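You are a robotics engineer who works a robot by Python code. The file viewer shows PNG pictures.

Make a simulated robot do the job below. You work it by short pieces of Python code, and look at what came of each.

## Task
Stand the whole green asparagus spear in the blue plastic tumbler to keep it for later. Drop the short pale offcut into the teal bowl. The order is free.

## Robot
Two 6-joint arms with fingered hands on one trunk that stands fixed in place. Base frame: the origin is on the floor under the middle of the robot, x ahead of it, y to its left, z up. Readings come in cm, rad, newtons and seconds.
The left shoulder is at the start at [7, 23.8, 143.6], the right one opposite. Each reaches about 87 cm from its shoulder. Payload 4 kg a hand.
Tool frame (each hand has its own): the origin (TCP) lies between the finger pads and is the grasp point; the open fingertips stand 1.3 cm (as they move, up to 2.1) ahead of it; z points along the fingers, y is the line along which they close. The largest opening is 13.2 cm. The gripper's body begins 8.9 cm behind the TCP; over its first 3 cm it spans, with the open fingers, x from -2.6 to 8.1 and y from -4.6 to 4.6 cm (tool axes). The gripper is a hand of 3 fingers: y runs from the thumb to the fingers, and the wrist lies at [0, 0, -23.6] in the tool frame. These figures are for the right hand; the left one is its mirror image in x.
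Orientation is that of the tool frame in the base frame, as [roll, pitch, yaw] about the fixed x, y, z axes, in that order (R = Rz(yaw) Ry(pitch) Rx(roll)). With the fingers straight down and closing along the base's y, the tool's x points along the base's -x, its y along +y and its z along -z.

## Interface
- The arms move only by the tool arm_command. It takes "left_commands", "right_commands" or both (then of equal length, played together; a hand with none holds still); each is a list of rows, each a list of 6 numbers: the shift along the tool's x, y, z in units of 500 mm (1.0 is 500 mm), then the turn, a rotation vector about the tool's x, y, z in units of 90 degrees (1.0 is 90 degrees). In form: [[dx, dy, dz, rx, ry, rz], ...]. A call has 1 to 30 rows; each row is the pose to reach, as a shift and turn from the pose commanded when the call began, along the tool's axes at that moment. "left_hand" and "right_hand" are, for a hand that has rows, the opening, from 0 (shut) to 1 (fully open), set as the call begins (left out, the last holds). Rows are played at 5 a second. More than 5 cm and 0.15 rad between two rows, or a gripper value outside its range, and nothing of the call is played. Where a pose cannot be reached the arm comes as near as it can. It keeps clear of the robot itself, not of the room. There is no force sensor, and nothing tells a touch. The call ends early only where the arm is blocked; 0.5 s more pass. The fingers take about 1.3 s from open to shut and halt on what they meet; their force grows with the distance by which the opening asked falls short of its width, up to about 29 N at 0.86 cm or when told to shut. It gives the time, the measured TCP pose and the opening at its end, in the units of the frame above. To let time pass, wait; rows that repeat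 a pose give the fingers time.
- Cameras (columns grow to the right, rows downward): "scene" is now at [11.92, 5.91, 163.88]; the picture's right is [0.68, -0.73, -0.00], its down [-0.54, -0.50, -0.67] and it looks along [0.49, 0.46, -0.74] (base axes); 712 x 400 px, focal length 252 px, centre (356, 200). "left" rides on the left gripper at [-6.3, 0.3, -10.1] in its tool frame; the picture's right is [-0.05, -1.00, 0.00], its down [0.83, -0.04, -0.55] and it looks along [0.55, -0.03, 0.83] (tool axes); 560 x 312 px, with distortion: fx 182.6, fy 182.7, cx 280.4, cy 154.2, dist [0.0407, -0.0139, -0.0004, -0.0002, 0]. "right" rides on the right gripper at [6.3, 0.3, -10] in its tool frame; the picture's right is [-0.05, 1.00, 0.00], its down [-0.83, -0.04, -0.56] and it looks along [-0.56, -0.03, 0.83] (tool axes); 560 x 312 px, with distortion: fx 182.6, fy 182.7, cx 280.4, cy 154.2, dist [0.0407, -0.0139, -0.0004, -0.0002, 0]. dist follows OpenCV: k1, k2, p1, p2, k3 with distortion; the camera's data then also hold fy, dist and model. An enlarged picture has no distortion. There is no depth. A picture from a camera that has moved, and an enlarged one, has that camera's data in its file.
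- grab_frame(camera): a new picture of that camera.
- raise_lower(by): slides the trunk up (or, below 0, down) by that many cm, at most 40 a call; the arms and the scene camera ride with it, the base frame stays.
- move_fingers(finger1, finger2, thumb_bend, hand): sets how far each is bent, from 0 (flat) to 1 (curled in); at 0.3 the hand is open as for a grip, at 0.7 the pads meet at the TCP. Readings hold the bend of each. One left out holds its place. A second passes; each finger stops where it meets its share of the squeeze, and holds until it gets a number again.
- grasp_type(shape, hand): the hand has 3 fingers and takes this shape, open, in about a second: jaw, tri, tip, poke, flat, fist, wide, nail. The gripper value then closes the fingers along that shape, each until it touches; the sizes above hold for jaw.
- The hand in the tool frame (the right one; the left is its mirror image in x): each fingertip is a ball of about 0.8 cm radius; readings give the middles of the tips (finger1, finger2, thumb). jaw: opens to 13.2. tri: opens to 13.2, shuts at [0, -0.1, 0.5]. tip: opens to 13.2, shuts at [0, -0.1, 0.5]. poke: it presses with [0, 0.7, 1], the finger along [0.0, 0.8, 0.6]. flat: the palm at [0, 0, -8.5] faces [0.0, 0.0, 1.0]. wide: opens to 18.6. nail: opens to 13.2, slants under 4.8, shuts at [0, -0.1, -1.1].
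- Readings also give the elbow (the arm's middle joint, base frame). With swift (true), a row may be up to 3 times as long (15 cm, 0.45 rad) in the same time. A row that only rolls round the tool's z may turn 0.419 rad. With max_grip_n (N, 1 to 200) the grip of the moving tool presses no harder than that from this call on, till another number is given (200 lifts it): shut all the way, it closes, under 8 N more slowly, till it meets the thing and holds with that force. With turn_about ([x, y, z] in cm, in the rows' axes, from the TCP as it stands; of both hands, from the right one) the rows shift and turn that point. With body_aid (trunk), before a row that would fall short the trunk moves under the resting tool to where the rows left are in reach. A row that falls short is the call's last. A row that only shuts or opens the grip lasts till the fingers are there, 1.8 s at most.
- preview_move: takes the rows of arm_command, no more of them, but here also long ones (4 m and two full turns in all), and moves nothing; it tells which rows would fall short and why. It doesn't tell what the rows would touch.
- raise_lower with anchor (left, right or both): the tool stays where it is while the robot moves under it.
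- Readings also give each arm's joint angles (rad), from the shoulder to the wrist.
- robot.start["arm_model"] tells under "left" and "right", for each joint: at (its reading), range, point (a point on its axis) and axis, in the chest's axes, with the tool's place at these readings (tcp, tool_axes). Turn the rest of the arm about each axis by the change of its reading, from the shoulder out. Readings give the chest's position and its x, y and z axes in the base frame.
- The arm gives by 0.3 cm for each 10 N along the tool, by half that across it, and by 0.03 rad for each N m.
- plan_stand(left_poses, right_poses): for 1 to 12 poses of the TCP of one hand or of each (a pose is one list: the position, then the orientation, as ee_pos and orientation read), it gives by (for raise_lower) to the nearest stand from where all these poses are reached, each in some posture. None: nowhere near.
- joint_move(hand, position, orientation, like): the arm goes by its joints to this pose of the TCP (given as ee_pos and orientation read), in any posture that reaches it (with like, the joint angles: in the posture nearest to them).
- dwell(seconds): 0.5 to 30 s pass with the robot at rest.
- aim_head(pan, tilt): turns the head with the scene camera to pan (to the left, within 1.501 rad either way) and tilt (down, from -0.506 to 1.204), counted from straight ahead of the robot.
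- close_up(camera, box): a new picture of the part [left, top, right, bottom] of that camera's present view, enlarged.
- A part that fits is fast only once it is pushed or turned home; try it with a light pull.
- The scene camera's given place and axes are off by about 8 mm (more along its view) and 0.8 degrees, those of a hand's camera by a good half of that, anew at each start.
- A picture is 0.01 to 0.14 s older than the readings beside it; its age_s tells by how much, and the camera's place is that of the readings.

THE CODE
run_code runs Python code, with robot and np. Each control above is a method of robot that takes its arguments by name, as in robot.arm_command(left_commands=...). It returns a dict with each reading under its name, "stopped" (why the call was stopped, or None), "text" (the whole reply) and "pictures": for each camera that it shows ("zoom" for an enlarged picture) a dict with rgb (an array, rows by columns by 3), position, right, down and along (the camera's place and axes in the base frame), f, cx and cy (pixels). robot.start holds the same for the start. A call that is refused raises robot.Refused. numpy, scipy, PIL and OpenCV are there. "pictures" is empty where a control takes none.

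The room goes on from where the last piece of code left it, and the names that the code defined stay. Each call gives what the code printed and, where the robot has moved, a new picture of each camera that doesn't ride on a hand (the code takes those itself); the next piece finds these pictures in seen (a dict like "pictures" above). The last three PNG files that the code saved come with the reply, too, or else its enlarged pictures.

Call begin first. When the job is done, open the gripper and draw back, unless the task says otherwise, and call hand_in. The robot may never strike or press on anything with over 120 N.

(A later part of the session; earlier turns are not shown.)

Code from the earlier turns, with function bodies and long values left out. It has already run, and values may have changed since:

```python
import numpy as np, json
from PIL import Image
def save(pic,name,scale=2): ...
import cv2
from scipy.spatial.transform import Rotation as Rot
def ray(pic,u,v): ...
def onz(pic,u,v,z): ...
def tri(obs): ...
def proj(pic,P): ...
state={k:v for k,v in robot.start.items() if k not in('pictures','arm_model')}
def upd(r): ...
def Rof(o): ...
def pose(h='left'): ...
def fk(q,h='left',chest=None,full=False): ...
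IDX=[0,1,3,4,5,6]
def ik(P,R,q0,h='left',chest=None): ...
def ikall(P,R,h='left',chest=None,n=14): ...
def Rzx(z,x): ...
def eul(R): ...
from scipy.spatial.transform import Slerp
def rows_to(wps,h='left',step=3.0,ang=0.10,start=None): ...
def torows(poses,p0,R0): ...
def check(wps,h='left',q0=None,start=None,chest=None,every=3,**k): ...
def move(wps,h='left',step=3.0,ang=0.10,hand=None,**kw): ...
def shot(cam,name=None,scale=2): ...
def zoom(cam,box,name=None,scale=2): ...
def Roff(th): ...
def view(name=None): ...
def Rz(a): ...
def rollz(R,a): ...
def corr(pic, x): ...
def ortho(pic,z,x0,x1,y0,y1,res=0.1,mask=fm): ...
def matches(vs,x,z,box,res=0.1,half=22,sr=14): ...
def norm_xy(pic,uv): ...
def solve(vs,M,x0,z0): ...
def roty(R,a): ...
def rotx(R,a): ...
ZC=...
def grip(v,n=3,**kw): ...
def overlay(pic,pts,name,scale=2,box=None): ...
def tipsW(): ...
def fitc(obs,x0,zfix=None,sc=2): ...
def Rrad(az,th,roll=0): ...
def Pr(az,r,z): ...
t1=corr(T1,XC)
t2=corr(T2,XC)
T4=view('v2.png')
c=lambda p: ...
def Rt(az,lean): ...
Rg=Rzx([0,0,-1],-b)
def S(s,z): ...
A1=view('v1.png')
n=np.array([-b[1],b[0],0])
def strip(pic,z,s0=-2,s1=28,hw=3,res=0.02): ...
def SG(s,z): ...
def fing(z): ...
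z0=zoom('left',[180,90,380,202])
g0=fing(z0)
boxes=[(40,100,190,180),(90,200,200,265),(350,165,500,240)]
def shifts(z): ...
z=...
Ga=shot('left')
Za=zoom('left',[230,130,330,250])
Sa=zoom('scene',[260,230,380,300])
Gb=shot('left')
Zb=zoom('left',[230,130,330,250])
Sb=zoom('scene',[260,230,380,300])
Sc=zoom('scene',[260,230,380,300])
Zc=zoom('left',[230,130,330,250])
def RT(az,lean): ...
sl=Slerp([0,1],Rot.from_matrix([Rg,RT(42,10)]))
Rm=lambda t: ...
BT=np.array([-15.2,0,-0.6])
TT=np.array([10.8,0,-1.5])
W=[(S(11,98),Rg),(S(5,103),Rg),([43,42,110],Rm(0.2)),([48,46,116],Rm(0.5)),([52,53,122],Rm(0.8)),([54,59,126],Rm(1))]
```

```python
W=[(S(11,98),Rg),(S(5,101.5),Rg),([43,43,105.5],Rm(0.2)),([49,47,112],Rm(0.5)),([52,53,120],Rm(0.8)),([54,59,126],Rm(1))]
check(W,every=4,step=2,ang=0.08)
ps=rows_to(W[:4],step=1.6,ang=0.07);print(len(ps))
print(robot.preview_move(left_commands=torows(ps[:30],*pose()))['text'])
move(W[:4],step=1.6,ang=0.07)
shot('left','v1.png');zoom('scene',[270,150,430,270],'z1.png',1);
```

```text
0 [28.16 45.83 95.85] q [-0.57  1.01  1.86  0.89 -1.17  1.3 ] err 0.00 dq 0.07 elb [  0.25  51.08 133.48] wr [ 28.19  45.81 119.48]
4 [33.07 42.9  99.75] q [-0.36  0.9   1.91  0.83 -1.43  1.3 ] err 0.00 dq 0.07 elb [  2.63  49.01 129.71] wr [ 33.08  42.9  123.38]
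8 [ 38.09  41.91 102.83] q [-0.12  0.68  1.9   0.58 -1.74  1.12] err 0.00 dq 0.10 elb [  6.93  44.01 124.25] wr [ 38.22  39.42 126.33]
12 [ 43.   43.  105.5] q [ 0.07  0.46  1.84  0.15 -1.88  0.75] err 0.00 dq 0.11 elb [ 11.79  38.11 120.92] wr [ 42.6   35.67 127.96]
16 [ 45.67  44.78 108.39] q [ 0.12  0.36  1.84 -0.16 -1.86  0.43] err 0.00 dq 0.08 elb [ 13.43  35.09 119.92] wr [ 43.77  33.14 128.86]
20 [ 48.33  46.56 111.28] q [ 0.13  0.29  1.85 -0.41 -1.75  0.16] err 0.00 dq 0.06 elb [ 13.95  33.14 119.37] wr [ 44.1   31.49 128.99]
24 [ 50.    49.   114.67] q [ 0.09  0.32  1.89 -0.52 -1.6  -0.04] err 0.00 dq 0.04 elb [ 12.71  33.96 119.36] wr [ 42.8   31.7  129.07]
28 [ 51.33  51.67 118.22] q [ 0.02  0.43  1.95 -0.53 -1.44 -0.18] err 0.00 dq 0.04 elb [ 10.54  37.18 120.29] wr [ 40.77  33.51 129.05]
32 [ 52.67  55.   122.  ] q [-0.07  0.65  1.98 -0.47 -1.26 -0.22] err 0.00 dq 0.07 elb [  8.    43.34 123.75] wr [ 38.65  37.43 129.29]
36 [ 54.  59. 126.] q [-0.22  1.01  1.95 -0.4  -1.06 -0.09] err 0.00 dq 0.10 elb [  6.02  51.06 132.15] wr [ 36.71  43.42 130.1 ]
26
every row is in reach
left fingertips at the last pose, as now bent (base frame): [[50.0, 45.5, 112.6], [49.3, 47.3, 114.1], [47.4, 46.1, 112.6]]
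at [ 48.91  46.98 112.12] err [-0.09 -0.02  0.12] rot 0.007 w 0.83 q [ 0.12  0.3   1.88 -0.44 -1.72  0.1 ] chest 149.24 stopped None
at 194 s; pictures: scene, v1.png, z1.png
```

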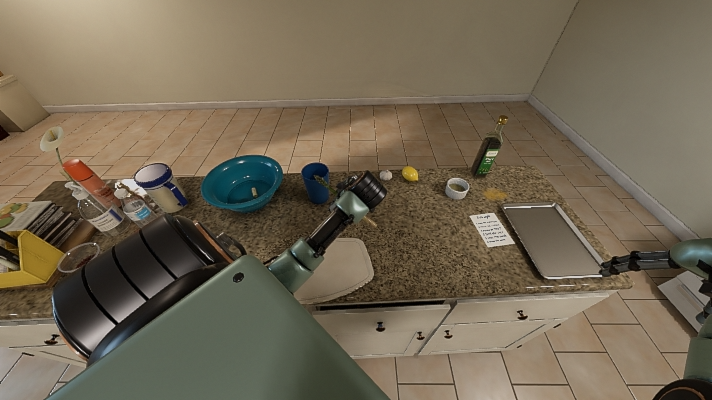

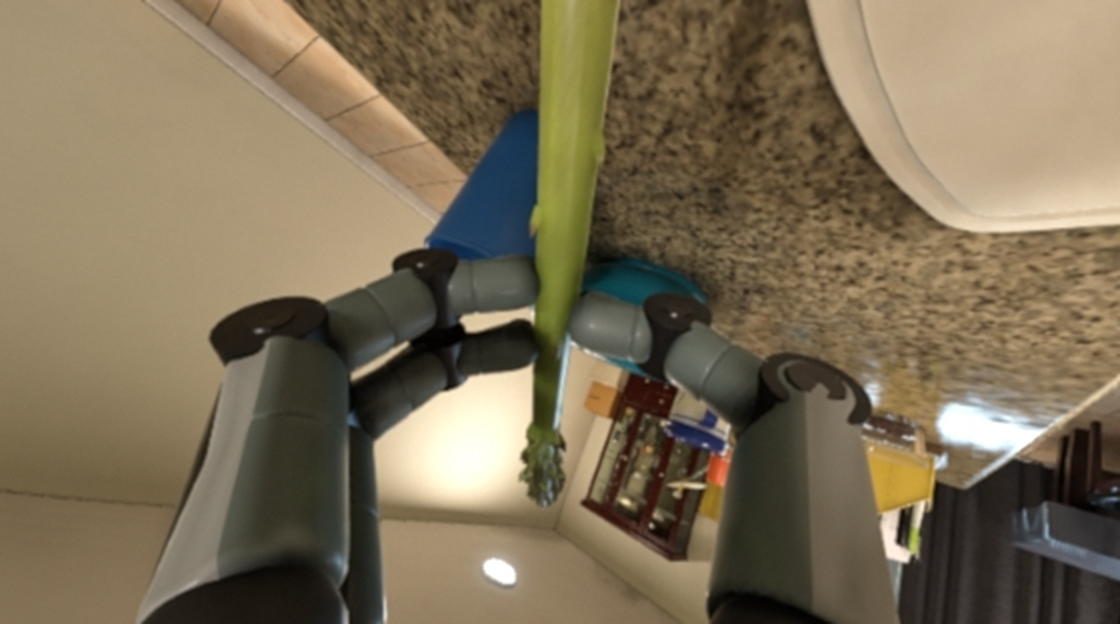

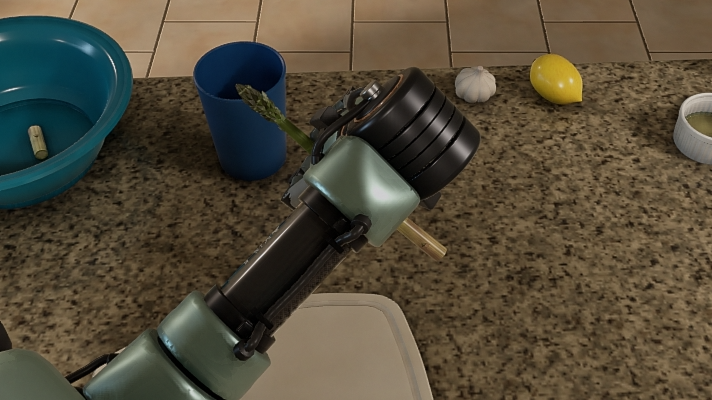

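```python
move(W[4:],step=1.6,ang=0.07)
print('rim');TR=fitc([(t1,[(500,224),(520,209),(600,205),(640,235),(657,275),(600,371),(565,376),(525,366),(500,350)]),(t2,[(906,455),(925,397),(980,347),(1050,322),(1100,333),(1110,440),(1060,492),(985,520),(930,500)]),(c(T4),[(886,445),(905,390),(960,343),(1025,322),(1075,340),(1093,385),(1075,435),(1025,486),(960,508),(905,488)]),(c(A1),[(5,165),(80,210),(140,272),(167,335),(150,367),(100,383),(40,373)])],[55,69,105,4])
print('foot');fitc([(c(A1),[(230,114),(270,129),(305,162),(322,200),(315,227)]),(t2,[(765,335),(778,305),(797,290)])],[54,67,92,4],ZC)
shot('left','v1.png');Sd=zoom('scene',[250,90,410,230],'z1.png',2);
```

```text
at [ 53.86  59.04 126.07] err [-0.14  0.04  0.07] rot 0.004 w 0.77 q [-0.27  1.08  1.98 -0.39 -1.09 -0.02] chest 149.34 stopped None
rim
[ 56.01  67.09 106.74   5.3 ] rms 0.15
foot
[55.94 67.29 92.17  4.04] rms 0.15
at 198 s; pictures: scene, v1.png, z1.png
```

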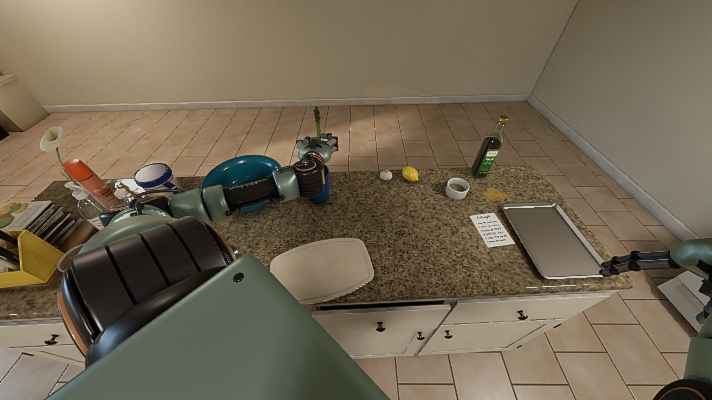

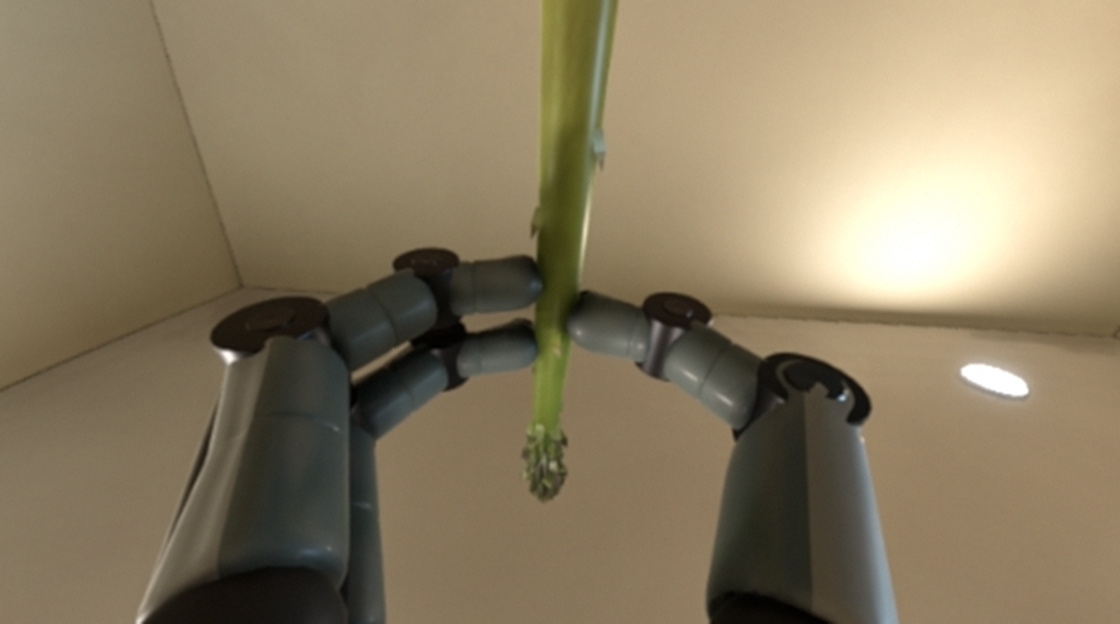

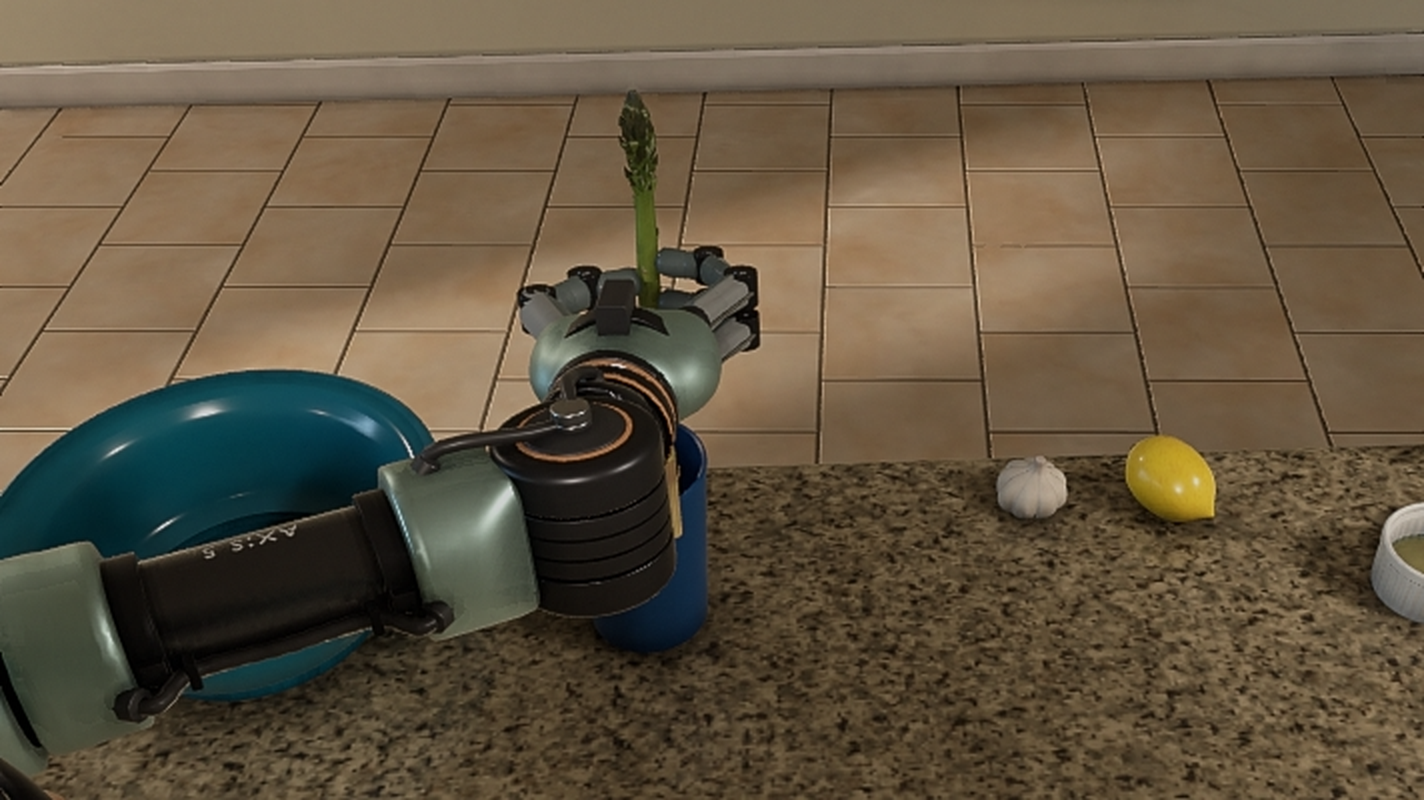

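```python
Zd=zoom('left',[230,110,330,200],'z1.png',1)
print(state['left_width'],state['left_fingertips'],state['right_ee_pos'],state['right_joint angles'])
Pq=np.array([62,-8,116.])
zq=np.array([0.0,np.cos(np.radians(30)),-np.sin(np.radians(30))])
for xx in ([0,0,-1],[0,0,1],[-1,0,0],[1,0,0]):
    print(xx,[q[IDX] for q in ikall(Pq,Rzx(zq,xx),h='right',n=6)])
```

```text
0.77 [[-1.2, 1.12, -1.08], [1.22, 1.13, -1.13], [0.08, -1.31, -1.31]] [65.72, -23.58, 121.79] [1.004, 0.0, 0.0, 1.016, 0.0, -2.019, -1.571]
[0, 0, -1] [array([ 0.73,  0.09,  0.94, -2.02,  1.67,  0.06])]
[0, 0, 1] [array([ 0.73,  0.09,  0.94,  1.12, -1.67,  0.06])]
[-1, 0, 0] [array([ 0.73,  0.09,  0.94, -2.02,  1.67,  1.63]), array([ 0.73,  0.09,  0.94,  1.12, -1.67, -1.51])]
[1, 0, 0] [array([ 0.73,  0.09,  0.94, -2.02,  1.67, -1.51]), array([ 0.73,  0.09,  0.94,  1.12, -1.67,  1.63])]
at 198 s; pictures: z1.png
```

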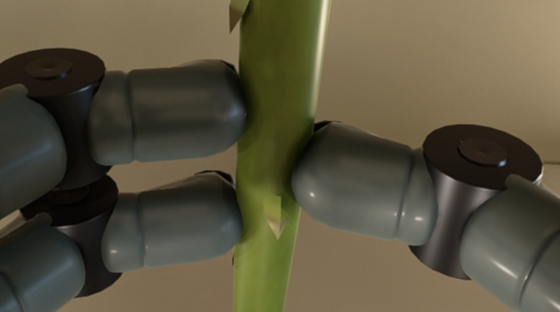

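```python
Rq=Rzx([0.05,1,-0.05],[0,0,1])
Wr=[([64,0,124],Rq)]
check(Wr,h='right',every=3)
ps=rows_to(Wr,'right');print(len(ps),robot.preview_move(right_commands=torows(ps,*pose('right')))['text'])
```

```text
0 [ 65.64 -22.46 121.9 ] q [ 1.07  0.    0.87  0.07 -2.   -1.49] err 0.00 dq 0.15 elb [ 36.45 -23.78 136.77] wr [ 66.91 -23.82 145.45]
3 [ 65.39 -19.09 122.21] q [ 1.25  0.02  0.49  0.27 -1.93 -1.28] err 0.00 dq 0.15 elb [ 38.22 -24.37 142.25] wr [ 69.81 -24.97 144.67]
5 [ 65.23 -16.84 122.42] q [ 1.38  0.03  0.19  0.4  -1.83 -1.18] err 0.57 dq 0.07 elb [ 38.88 -24.78 146.47] wr [ 70.41 -25.86 143.56]
6 [ 65.15 -15.72 122.53] q [ 1.37  0.04  0.19  0.48 -1.84 -1.11] err 1.00 dq 0.08 elb [ 38.84 -25.   146.12] wr [ 70.33 -26.29 142.87]
7 [ 65.06 -14.6  122.63] q [ 1.36  0.05  0.19  0.56 -1.84 -1.04] err 1.33 dq 0.08 elb [ 38.79 -25.21 145.71] wr [ 70.22 -26.7  142.05]
8 [ 64.98 -13.47 122.74] q [ 1.35  0.05  0.19  0.64 -1.84 -0.97] err 1.56 dq 0.08 elb [ 38.72 -25.39 145.24] wr [ 70.09 -27.06 141.12]
9 [ 64.9  -12.35 122.84] q [ 1.33  0.06  0.19  0.72 -1.84 -0.9 ] err 1.70 dq 0.08 elb [ 38.64 -25.55 144.71] wr [ 69.92 -27.37 140.07]
10 [ 64.82 -11.23 122.95] q [ 1.31  0.06  0.19  0.8  -1.83 -0.83] err 1.74 dq 0.08 elb [ 38.54 -25.67 144.13] wr [ 69.73 -27.61 138.93]
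11 [ 64.74 -10.11 123.05] q [ 1.29  0.06  0.19  0.88 -1.82 -0.76] err 1.69 dq 0.08 elb [ 38.42 -25.74 143.5 ] wr [ 69.5  -27.76 137.68]
12 [ 64.66  -8.98 123.16] q [ 1.27  0.06  0.19  0.96 -1.8  -0.7 ] err 1.54 dq 0.08 elb [ 38.29 -25.77 142.83] wr [ 69.23 -27.81 136.36]
13 [ 64.57  -7.86 123.26] q [ 1.25  0.06  0.19  1.03 -1.78 -0.63] err 1.30 dq 0.08 elb [ 38.13 -25.74 142.13] wr [ 68.93 -27.76 134.95]
14 [ 64.49  -6.74 123.37] q [ 1.22  0.06  0.19  1.11 -1.76 -0.57] err 0.99 dq 0.08 elb [ 37.96 -25.65 141.39] wr [ 68.58 -27.58 133.49]
15 [ 64.41  -5.61 123.47] q [ 1.2   0.06  0.19  1.19 -1.73 -0.52] err 0.59 dq 0.08 elb [ 37.76 -25.5  140.63] wr [ 68.19 -27.28 131.98]
16 [ 64.33  -4.49 123.58] q [ 1.17  0.05  0.19  1.26 -1.7  -0.47] err 0.13 dq 0.07 elb [ 37.54 -25.28 139.85] wr [ 67.75 -26.84 130.43]
17 [ 64.25  -3.37 123.68] q [ 1.22  0.04  0.03  1.32 -1.65 -0.5 ] err 0.25 dq 0.15 elb [ 37.99 -24.98 141.39] wr [ 67.08 -26.26 128.91]
18 [ 64.16  -2.25 123.79] q [ 1.2   0.03  0.03  1.4  -1.62 -0.46] err 0.83 dq 0.07 elb [ 37.78 -24.61 140.56] wr [ 66.54 -25.53 127.31]
19 [ 64.08  -1.12 123.89] q [ 1.17  0.01  0.03  1.47 -1.58 -0.42] err 1.45 dq 0.07 elb [ 37.54 -24.17 139.73] wr [ 65.95 -24.65 125.71]
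20 [ 64.   0. 124.] q [ 1.14 -0.    0.03  1.55 -1.55 -0.39] err 2.11 dq 0.07 elb [ 37.27 -23.65 138.9 ] wr [ 65.29 -23.61 124.11]
21 right hand would fall short: row 6, 7, 8, 9, 10, 11, 12, 13, 14, 15, 16, 17, 18, 19, 20, 21 (row 6: the arm is stretched; short by 0.3 cm and 0.017 rad; another posture of the arm reaches the last pose; with body_aid the robot looks for a place from which the rows are in reach)
right fingertips at the last pose, as now bent (base frame): [[71.2, 0.0, 125.3], [71.2, -0.1, 122.9], [56.4, 0.6, 124.1]]
at 198 s; pictures: scene
```

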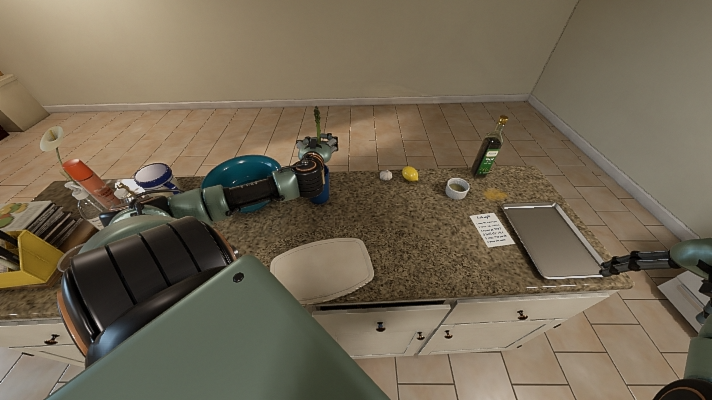

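```python
Rq=Rzx([0.15,1,-0.05],[0,0,1])
Wr=[([58,0,122],Rq)]
check(Wr,h='right',every=4)
ps=rows_to(Wr,'right');t=robot.preview_move(right_commands=torows(ps,*pose('right')))['text'];print(t)
if 'every row is in reach' in t:
    move(Wr,h='right')
    Rp=shot('right','v1.png');print(pose()[0],state['left_width'])
```

```text
0 [ 65.37 -22.51 121.8 ] q [ 1.05  0.    0.9   0.07 -2.01 -1.49] err 0.00 dq 0.11 elb [ 36.2  -23.82 136.21] wr [ 66.53 -23.88 145.36]
1 [ 65.02 -21.44 121.81] q [ 1.09  0.01  0.82  0.14 -2.01 -1.41] err 0.14 dq 0.08 elb [ 36.66 -24.04 137.29] wr [ 67.37 -24.28 145.11]
2 [ 64.67 -20.36 121.82] q [ 1.12  0.02  0.76  0.21 -2.01 -1.33] err 0.15 dq 0.08 elb [ 37.   -24.28 138.16] wr [ 67.98 -24.72 144.77]
4 [ 63.97 -18.22 121.84] q [ 1.15  0.03  0.66  0.36 -2.01 -1.17] err 0.01 dq 0.08 elb [ 37.33 -24.78 139.13] wr [ 68.66 -25.67 143.76]
8 [ 62.56 -13.93 121.88] q [ 1.14  0.06  0.58  0.68 -1.98 -0.87] err 0.00 dq 0.08 elb [ 37.13 -25.72 138.68] wr [ 68.72 -27.48 140.24]
12 [ 61.16  -9.65 121.91] q [ 0.97  0.08  0.73  1.02 -1.93 -0.51] err 0.00 dq 0.09 elb [ 34.95 -26.3  133.94] wr [ 66.54 -28.36 135.31]
16 [ 59.75  -5.36 121.95] q [ 0.74  0.07  0.98  1.31 -1.76 -0.16] err 0.00 dq 0.08 elb [ 30.62 -26.07 127.85] wr [ 62.21 -27.54 129.73]
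20 [ 58.35  -1.07 121.99] q [ 0.49  0.02  1.23  1.47 -1.5   0.1 ] err 0.00 dq 0.07 elb [ 24.56 -24.26 122.55] wr [ 56.19 -24.48 124.37]
21 [ 58.   0. 122.] q [ 0.43 -0.01  1.29  1.49 -1.43  0.16] err 0.00 dq 0.07 elb [ 22.86 -23.45 121.49] wr [ 54.5  -23.34 123.16]
right hand would fall short: row 1, 2, 3, 4, 5, 6 (row 1: joint 5 at its end (1 is at the shoulder); short by 0.6 cm and 0.052 rad; another posture of the arm reaches the last pose; with body_aid the robot looks for a place from which the rows are in reach)
right fingertips at the last pose, as now bent (base frame): [[65.2, -0.7, 123.3], [65.2, -0.9, 120.9], [50.5, 1.3, 122.1]]
at 198 s; pictures: scene
```

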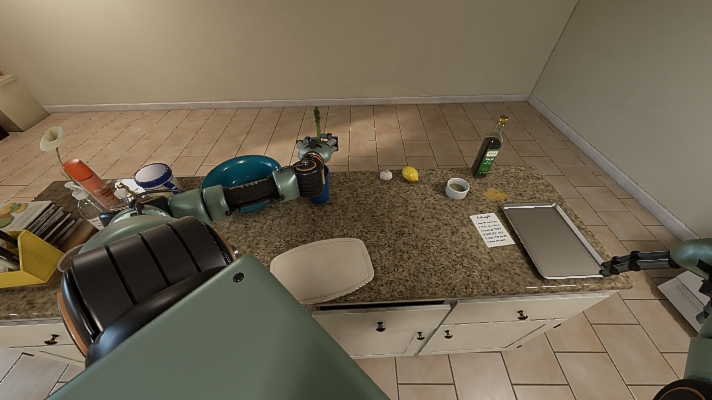

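```python
Wr=[([66,-23,115],Rzx([0.3,0,-1],[-1,0,0])),([58,0,120],Rq)]
check(Wr,h='right',every=5)
ps=rows_to(Wr,'right');t=robot.preview_move(right_commands=torows(ps,*pose('right')))['text'];print(t)
if 'every row is in reach' in t:
    move(Wr,h='right')
    Rp=shot('right','v1.png');print(pose()[0],state['left_width'])
```

```text
0 [ 65.81 -23.39 119.53] q [ 0.9  -0.01  1.12 -0.   -1.93 -1.57] err 0.00 dq 0.10 elb [ 33.87 -23.49 131.93] wr [ 63.54 -23.36 143.05]
5 [ 65.   -20.12 115.62] q [ 0.78  0.    1.2   0.16 -1.84 -1.34] err 0.00 dq 0.08 elb [ 31.59 -23.72 128.83] wr [ 61.68 -23.72 138.74]
10 [ 63.33 -15.33 116.67] q [ 0.88  0.04  1.    0.51 -1.9  -0.97] err 0.00 dq 0.07 elb [ 33.4  -24.97 131.26] wr [ 64.37 -25.74 137.86]
15 [ 61.67 -10.54 117.71] q [ 0.86  0.07  0.91  0.88 -1.86 -0.62] err 0.00 dq 0.07 elb [ 32.97 -25.93 130.75] wr [ 64.45 -27.43 134.  ]
20 [ 60.    -5.75 118.75] q [ 0.71  0.07  1.    1.22 -1.72 -0.27] err 0.00 dq 0.07 elb [ 29.9  -25.95 127.06] wr [ 61.53 -27.32 128.29]
25 [ 58.33  -0.96 119.79] q [ 0.48  0.01  1.19  1.47 -1.48  0.04] err 0.00 dq 0.06 elb [ 24.2  -24.14 122.31] wr [ 55.88 -24.33 122.26]
26 [ 58.   0. 120.] q [ 0.42 -0.01  1.23  1.5  -1.42  0.09] err 0.00 dq 0.06 elb [ 22.82 -23.45 121.47] wr [ 54.5  -23.34 121.16]
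every row is in reach
right fingertips at the last pose, as now bent (base frame): [[65.2, -0.7, 121.3], [65.2, -0.8, 118.9], [50.5, 1.3, 120.1]]
at [ 57.92   0.02 120.11] err [-0.08  0.02  0.11] rot 0.003 w 13.15 q [ 0.41 -0.01  1.27  1.5  -1.43  0.11] chest 149.28 stopped None
[ 53.84  59.08 126.09] 0.79
at 205 s; pictures: scene, v1.png
```

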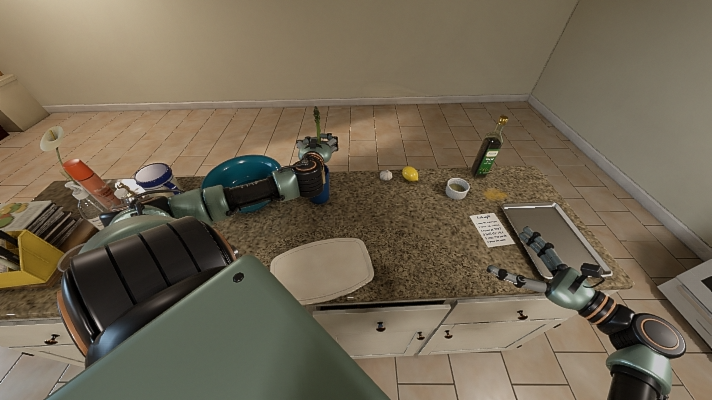

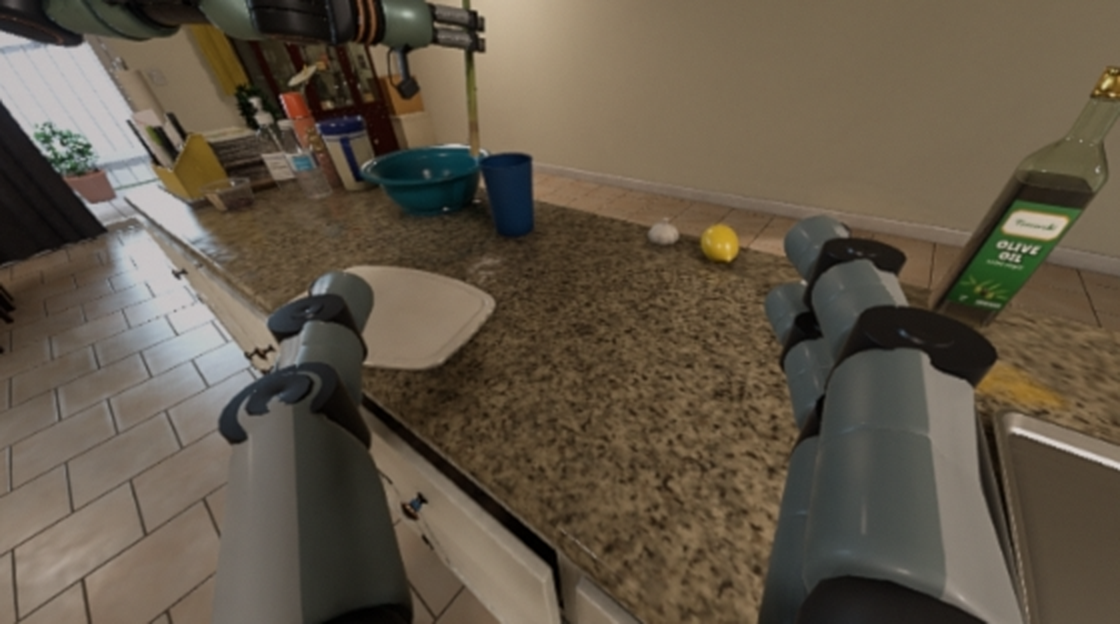

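```python
TC=np.array([56.0,67.15,0]);u=np.array([np.cos(np.radians(42)),np.sin(np.radians(42)),0])
BT=np.array([-15.2,-0.1,-1.0])
def at_butt(uu,z,lean):
    R=RT(42,lean);return (TC+u*uu+[0,0,z]-R@BT,R)
W=[at_butt(-0.7,110,10)]
check(W+[at_butt(-1.2,102,11),at_butt(-1.6,94.5,13)],every=3)
move(W,step=1.5);upd(robot.dwell(seconds=.5))
def circ(cx,cy,z,r): return np.array([[cx+r*np.cos(a),cy+r*np.sin(a),z] for a in np.linspace(0,6.283,24,endpoint=False)])
def both():
    P,R=pose();pts=np.vstack([circ(56,67.15,106.75,5.25),P+R@BT,P+R@[0,-0.1,-1.15]])
    z=zoom('right',[170,0,330,125]);overlay(z,pts,'z1.png',2)
    z=zoom('scene',[250,110,390,215]);overlay(z,pts,'z2.png',2)
both()
```

```text
0 [ 54.94  61.57 125.77] q [-0.19  1.03  1.87 -0.38 -0.99 -0.08] err 0.00 dq 0.11 elb [  6.6   51.45 132.58] wr [ 37.7   45.95 129.91]
3 [ 58.24  69.03 124.8 ] q [-0.02  0.98  1.55 -0.36 -0.73 -0.16] err 0.00 dq 0.11 elb [  9.49  50.53 131.37] wr [ 40.95  53.45 128.9 ]
6 [ 58.06  68.87 116.73] q [ 0.02  0.79  1.37 -0.6  -0.59 -0.08] err 0.00 dq 0.09 elb [ 10.34  46.79 126.91] wr [ 40.83  53.34 121.24]
9 [ 58.14  68.94 109.09] q [ 0.11  0.65  1.11 -0.89 -0.44  0.1 ] err 0.00 dq 0.12 elb [ 12.7   43.43 124.38] wr [ 41.04  53.53 114.4 ]
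at [ 58.51  68.85 124.66] err [ 0.27 -0.18 -0.14] rot 0.007 w 0.8 q [-0.04  0.99  1.57 -0.37 -0.73 -0.13] chest 149.28 stopped None
at 207 s; pictures: scene, z1.png, z2.png
```

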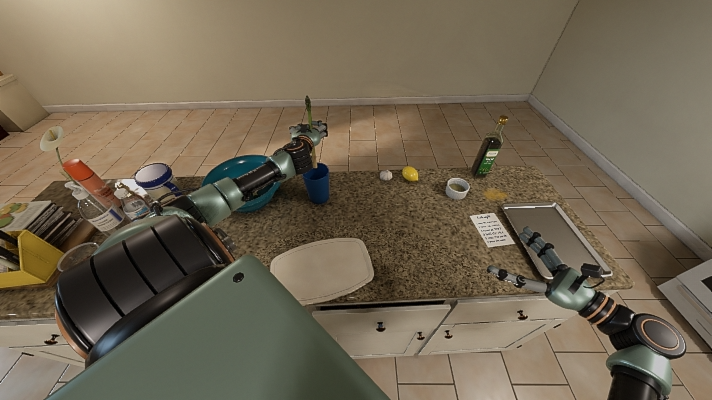

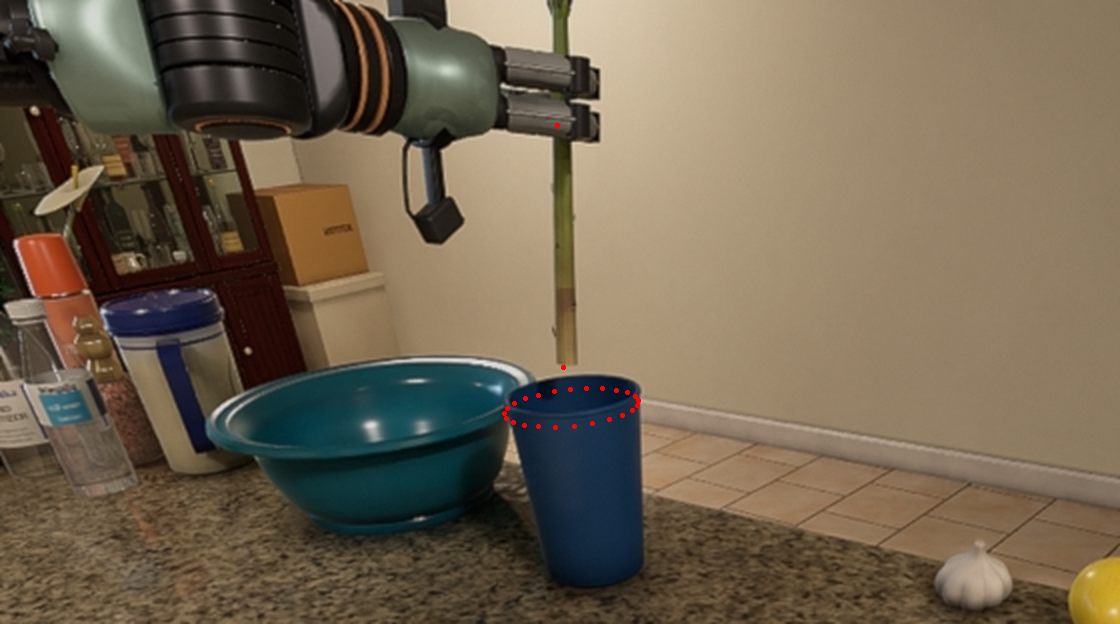

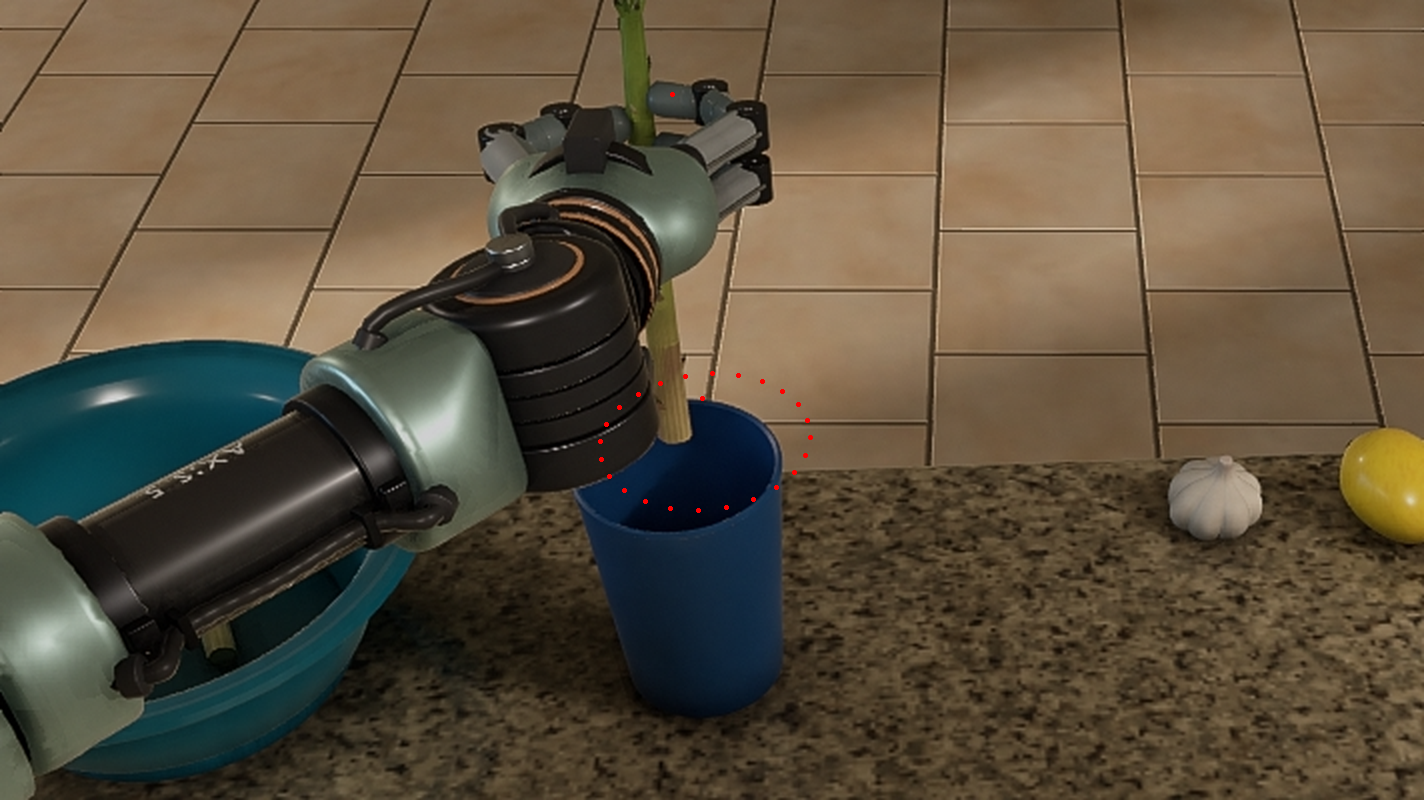

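```python
BT=np.array([-15.8,-0.1,-1.0])
move([at_butt(-1.4,105,11),at_butt(-2.0,99.5,12)],step=1.2);upd(robot.dwell(seconds=.5))
both()
```

```text
at [ 57.51  68.73 114.71] err [-0.24  0.14 -0.04] rot 0.005 w 0.8 q [-0.01  0.79  1.37 -0.62 -0.59 -0.04] chest 149.31 stopped None
at 210 s; pictures: scene, z1.png, z2.png
```

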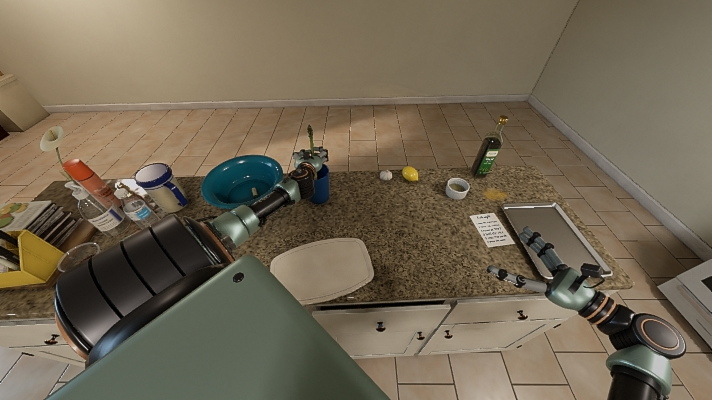

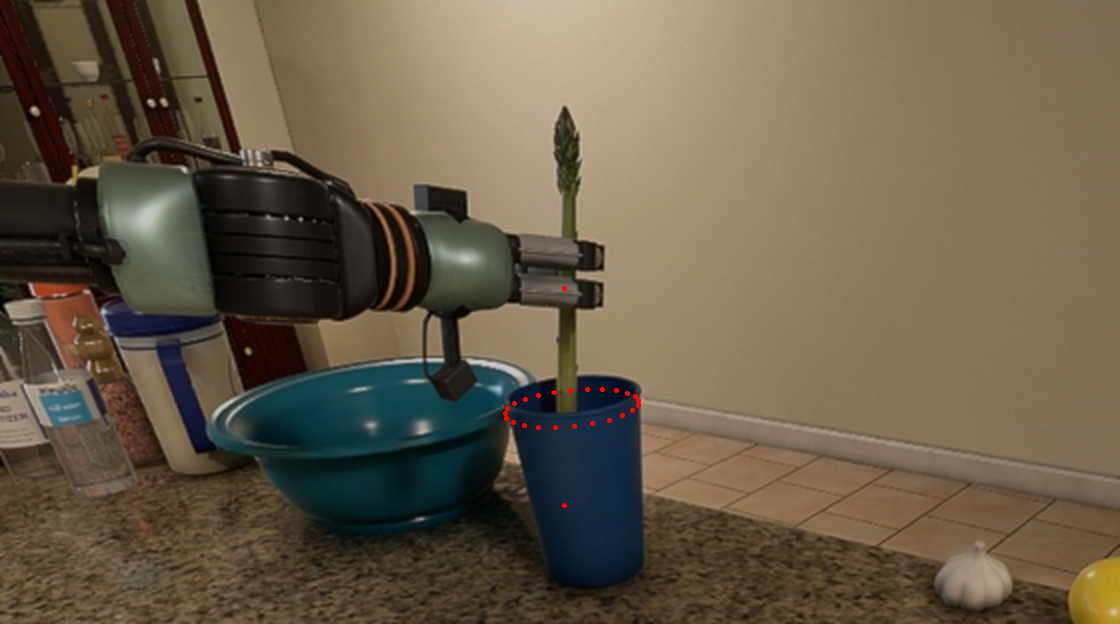

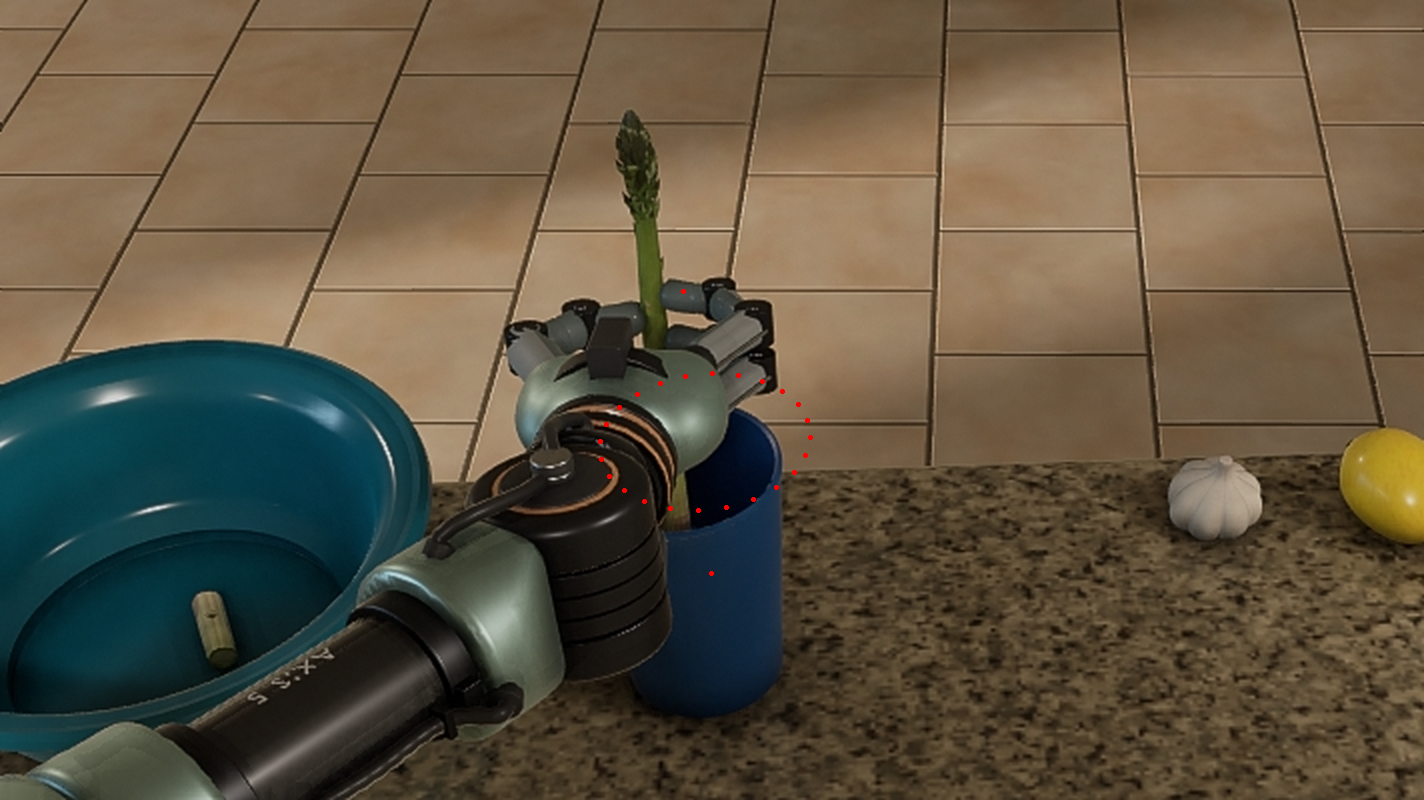

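```python
move([at_butt(-2.0,94.4,14)],step=0.7,ang=0.02);upd(robot.dwell(seconds=.5))
print(pose()[0]+pose()[1]@BT)
z=zoom('right',[210,35,300,125],'z1.png',2);z=zoom('scene',[270,130,360,215],'z2.png',1);shot('left','v1.png',1);
```

```text
at [ 58.16  69.1  109.71] err [0.02 0.16 0.22] rot 0.006 w 0.8 q [ 0.08  0.69  1.18 -0.76 -0.46  0.01] chest 149.31 stopped None
[54.51 65.92 94.65]
at 213 s; pictures: scene, z1.png, z2.png, v1.png
```

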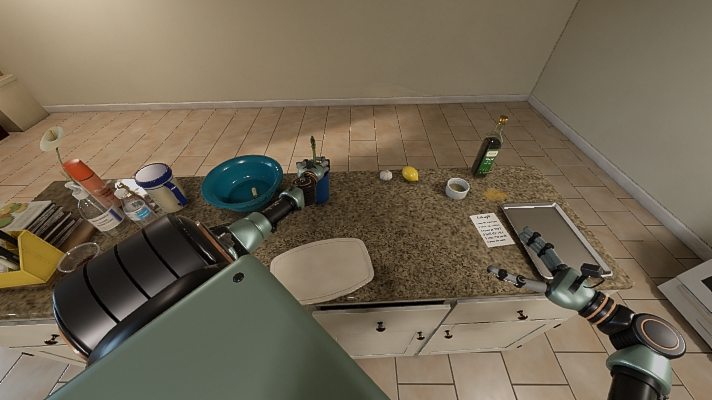

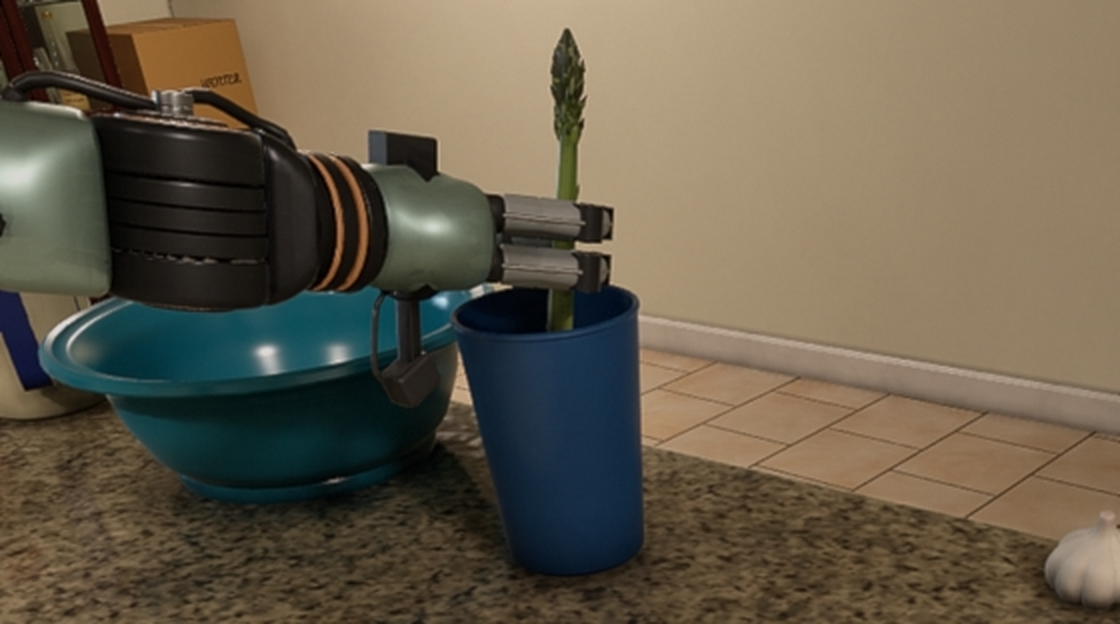

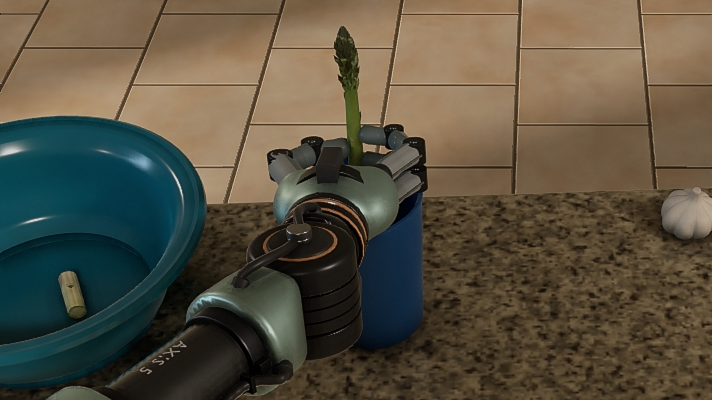

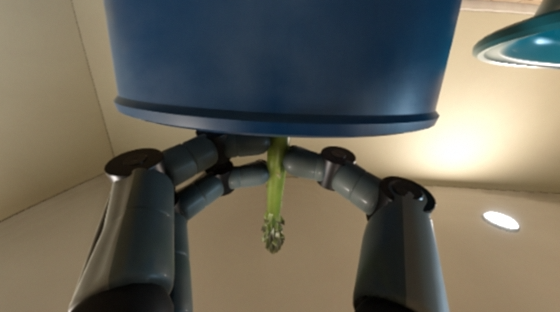

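```python
P,R=pose();move([(P+[0,0,-0.7],R)],step=0.3)
print(pose()[0]+pose()[1]@BT)
grip(0.13,n=6)
za=zoom('right',[210,35,300,125]);la=shot('left')
grip(0.3,n=8)
zb=zoom('right',[210,35,300,125]);lb=shot('left')
Image.fromarray(np.vstack([np.hstack([za['rgb'],zb['rgb']]),np.hstack([la['rgb'],lb['rgb']])])).save('o.png')
z=zoom('scene',[270,130,360,215],'z2.png',1)
```

```text
at [ 58.3   68.97 108.96] err [ 0.13 -0.12 -0.06] rot 0.000 w 0.8 q [ 0.1   0.67  1.14 -0.81 -0.45  0.04] chest 149.31 stopped None
[54.64 65.8  93.89]
hand 0.13 w 1.61 tips [[-1.25, 1.57, -1.15], [1.22, 1.6, -1.05], [0.04, -1.83, -1.25]] bend [0.71, 0.71, 0.54] None
hand 0.3 w 3.69 tips [[-1.25, 2.82, -0.94], [1.22, 2.68, -1.03], [0.01, -2.87, -1.14]] bend [0.62, 0.62, 0.44] None
at 219 s; pictures: scene, o.png, z2.png
```

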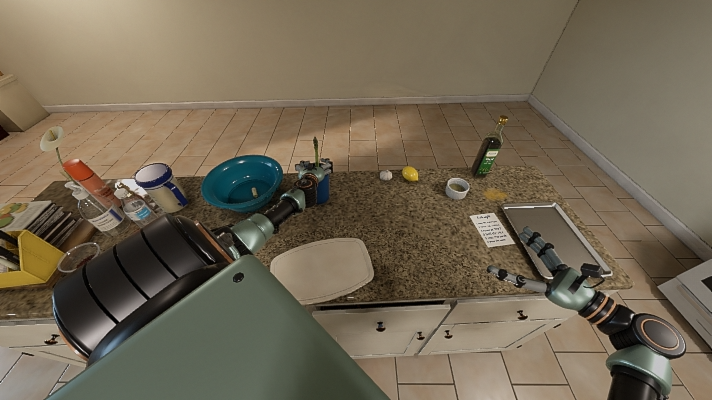

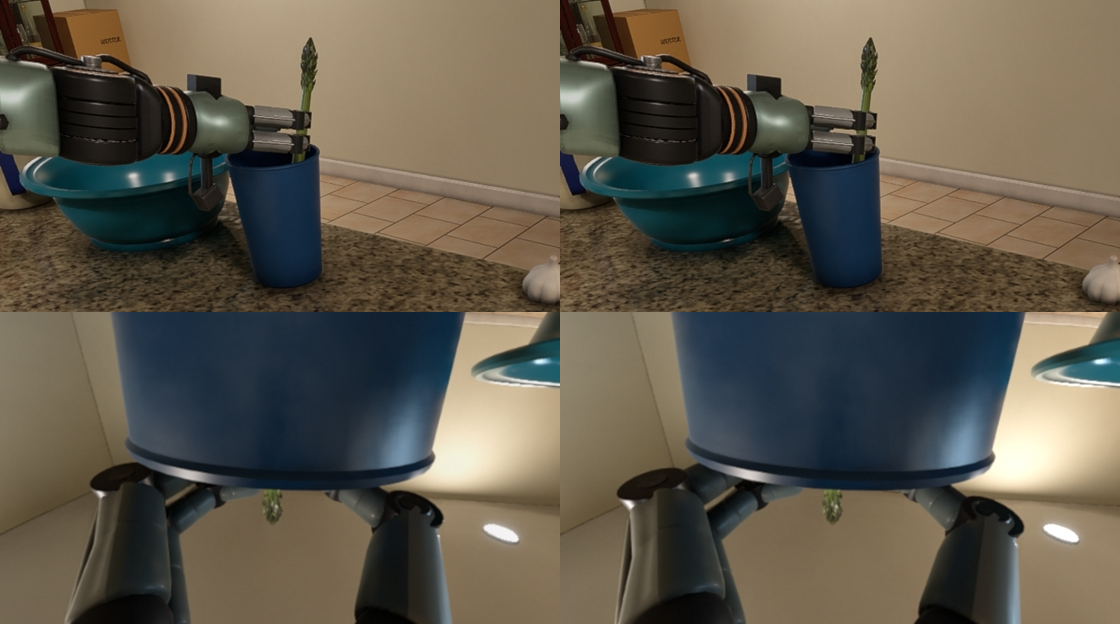

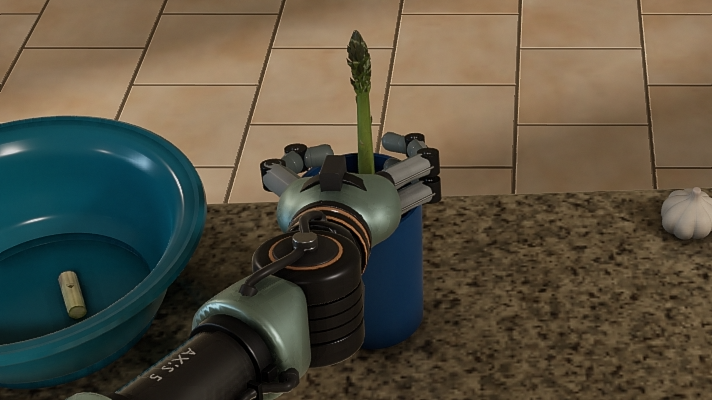

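```python
P,R=pose()
W=[(P-R[:,2]*4+[0,0,1],R),(P-R[:,2]*12+[0,0,4],R),([52,50,120],RT(30,35))]
check(W,every=3)
move(W[:2],step=1.2)
z=zoom('right',[210,35,300,125],'z1.png',2)
```

```text
0 [ 56.86  67.67 109.96] q [ 0.03  0.69  1.25 -0.73 -0.51 -0.01] err 0.00 dq 0.11 elb [ 10.5   44.3  124.72] wr [ 39.82  52.37 115.8 ]
3 [ 52.53  63.78 113.45] q [-0.22  0.82  1.62 -0.6  -0.75  0.02] err 0.00 dq 0.11 elb [  4.87  47.33 127.35] wr [ 35.49  48.48 119.29]
6 [ 50.12  58.96 116.75] q [-0.4   1.01  1.91 -0.4  -0.95  0.02] err 0.00 dq 0.15 elb [  2.94  51.04 132.47] wr [ 32.86  44.64 124.22]
9 [ 51.53  52.24 119.19] q [-0.33  1.13  2.08  0.04 -1.07 -0.23] err 0.00 dq 0.14 elb [  5.24  52.9  135.47] wr [ 34.44  41.31 131.31]
10 [ 52.  50. 120.] q [-0.26  1.12  2.11  0.17 -1.12 -0.35] err 0.00 dq 0.14 elb [  6.1   52.68 134.96] wr [ 35.24  40.31 133.55]
at [ 49.58  61.3  115.84] err [-0.07  0.1  -0.1 ] rot 0.000 w 3.69 q [-0.41  0.97  1.83 -0.55 -0.92  0.14] chest 149.34 stopped None
at 221 s; pictures: scene, z1.png
```

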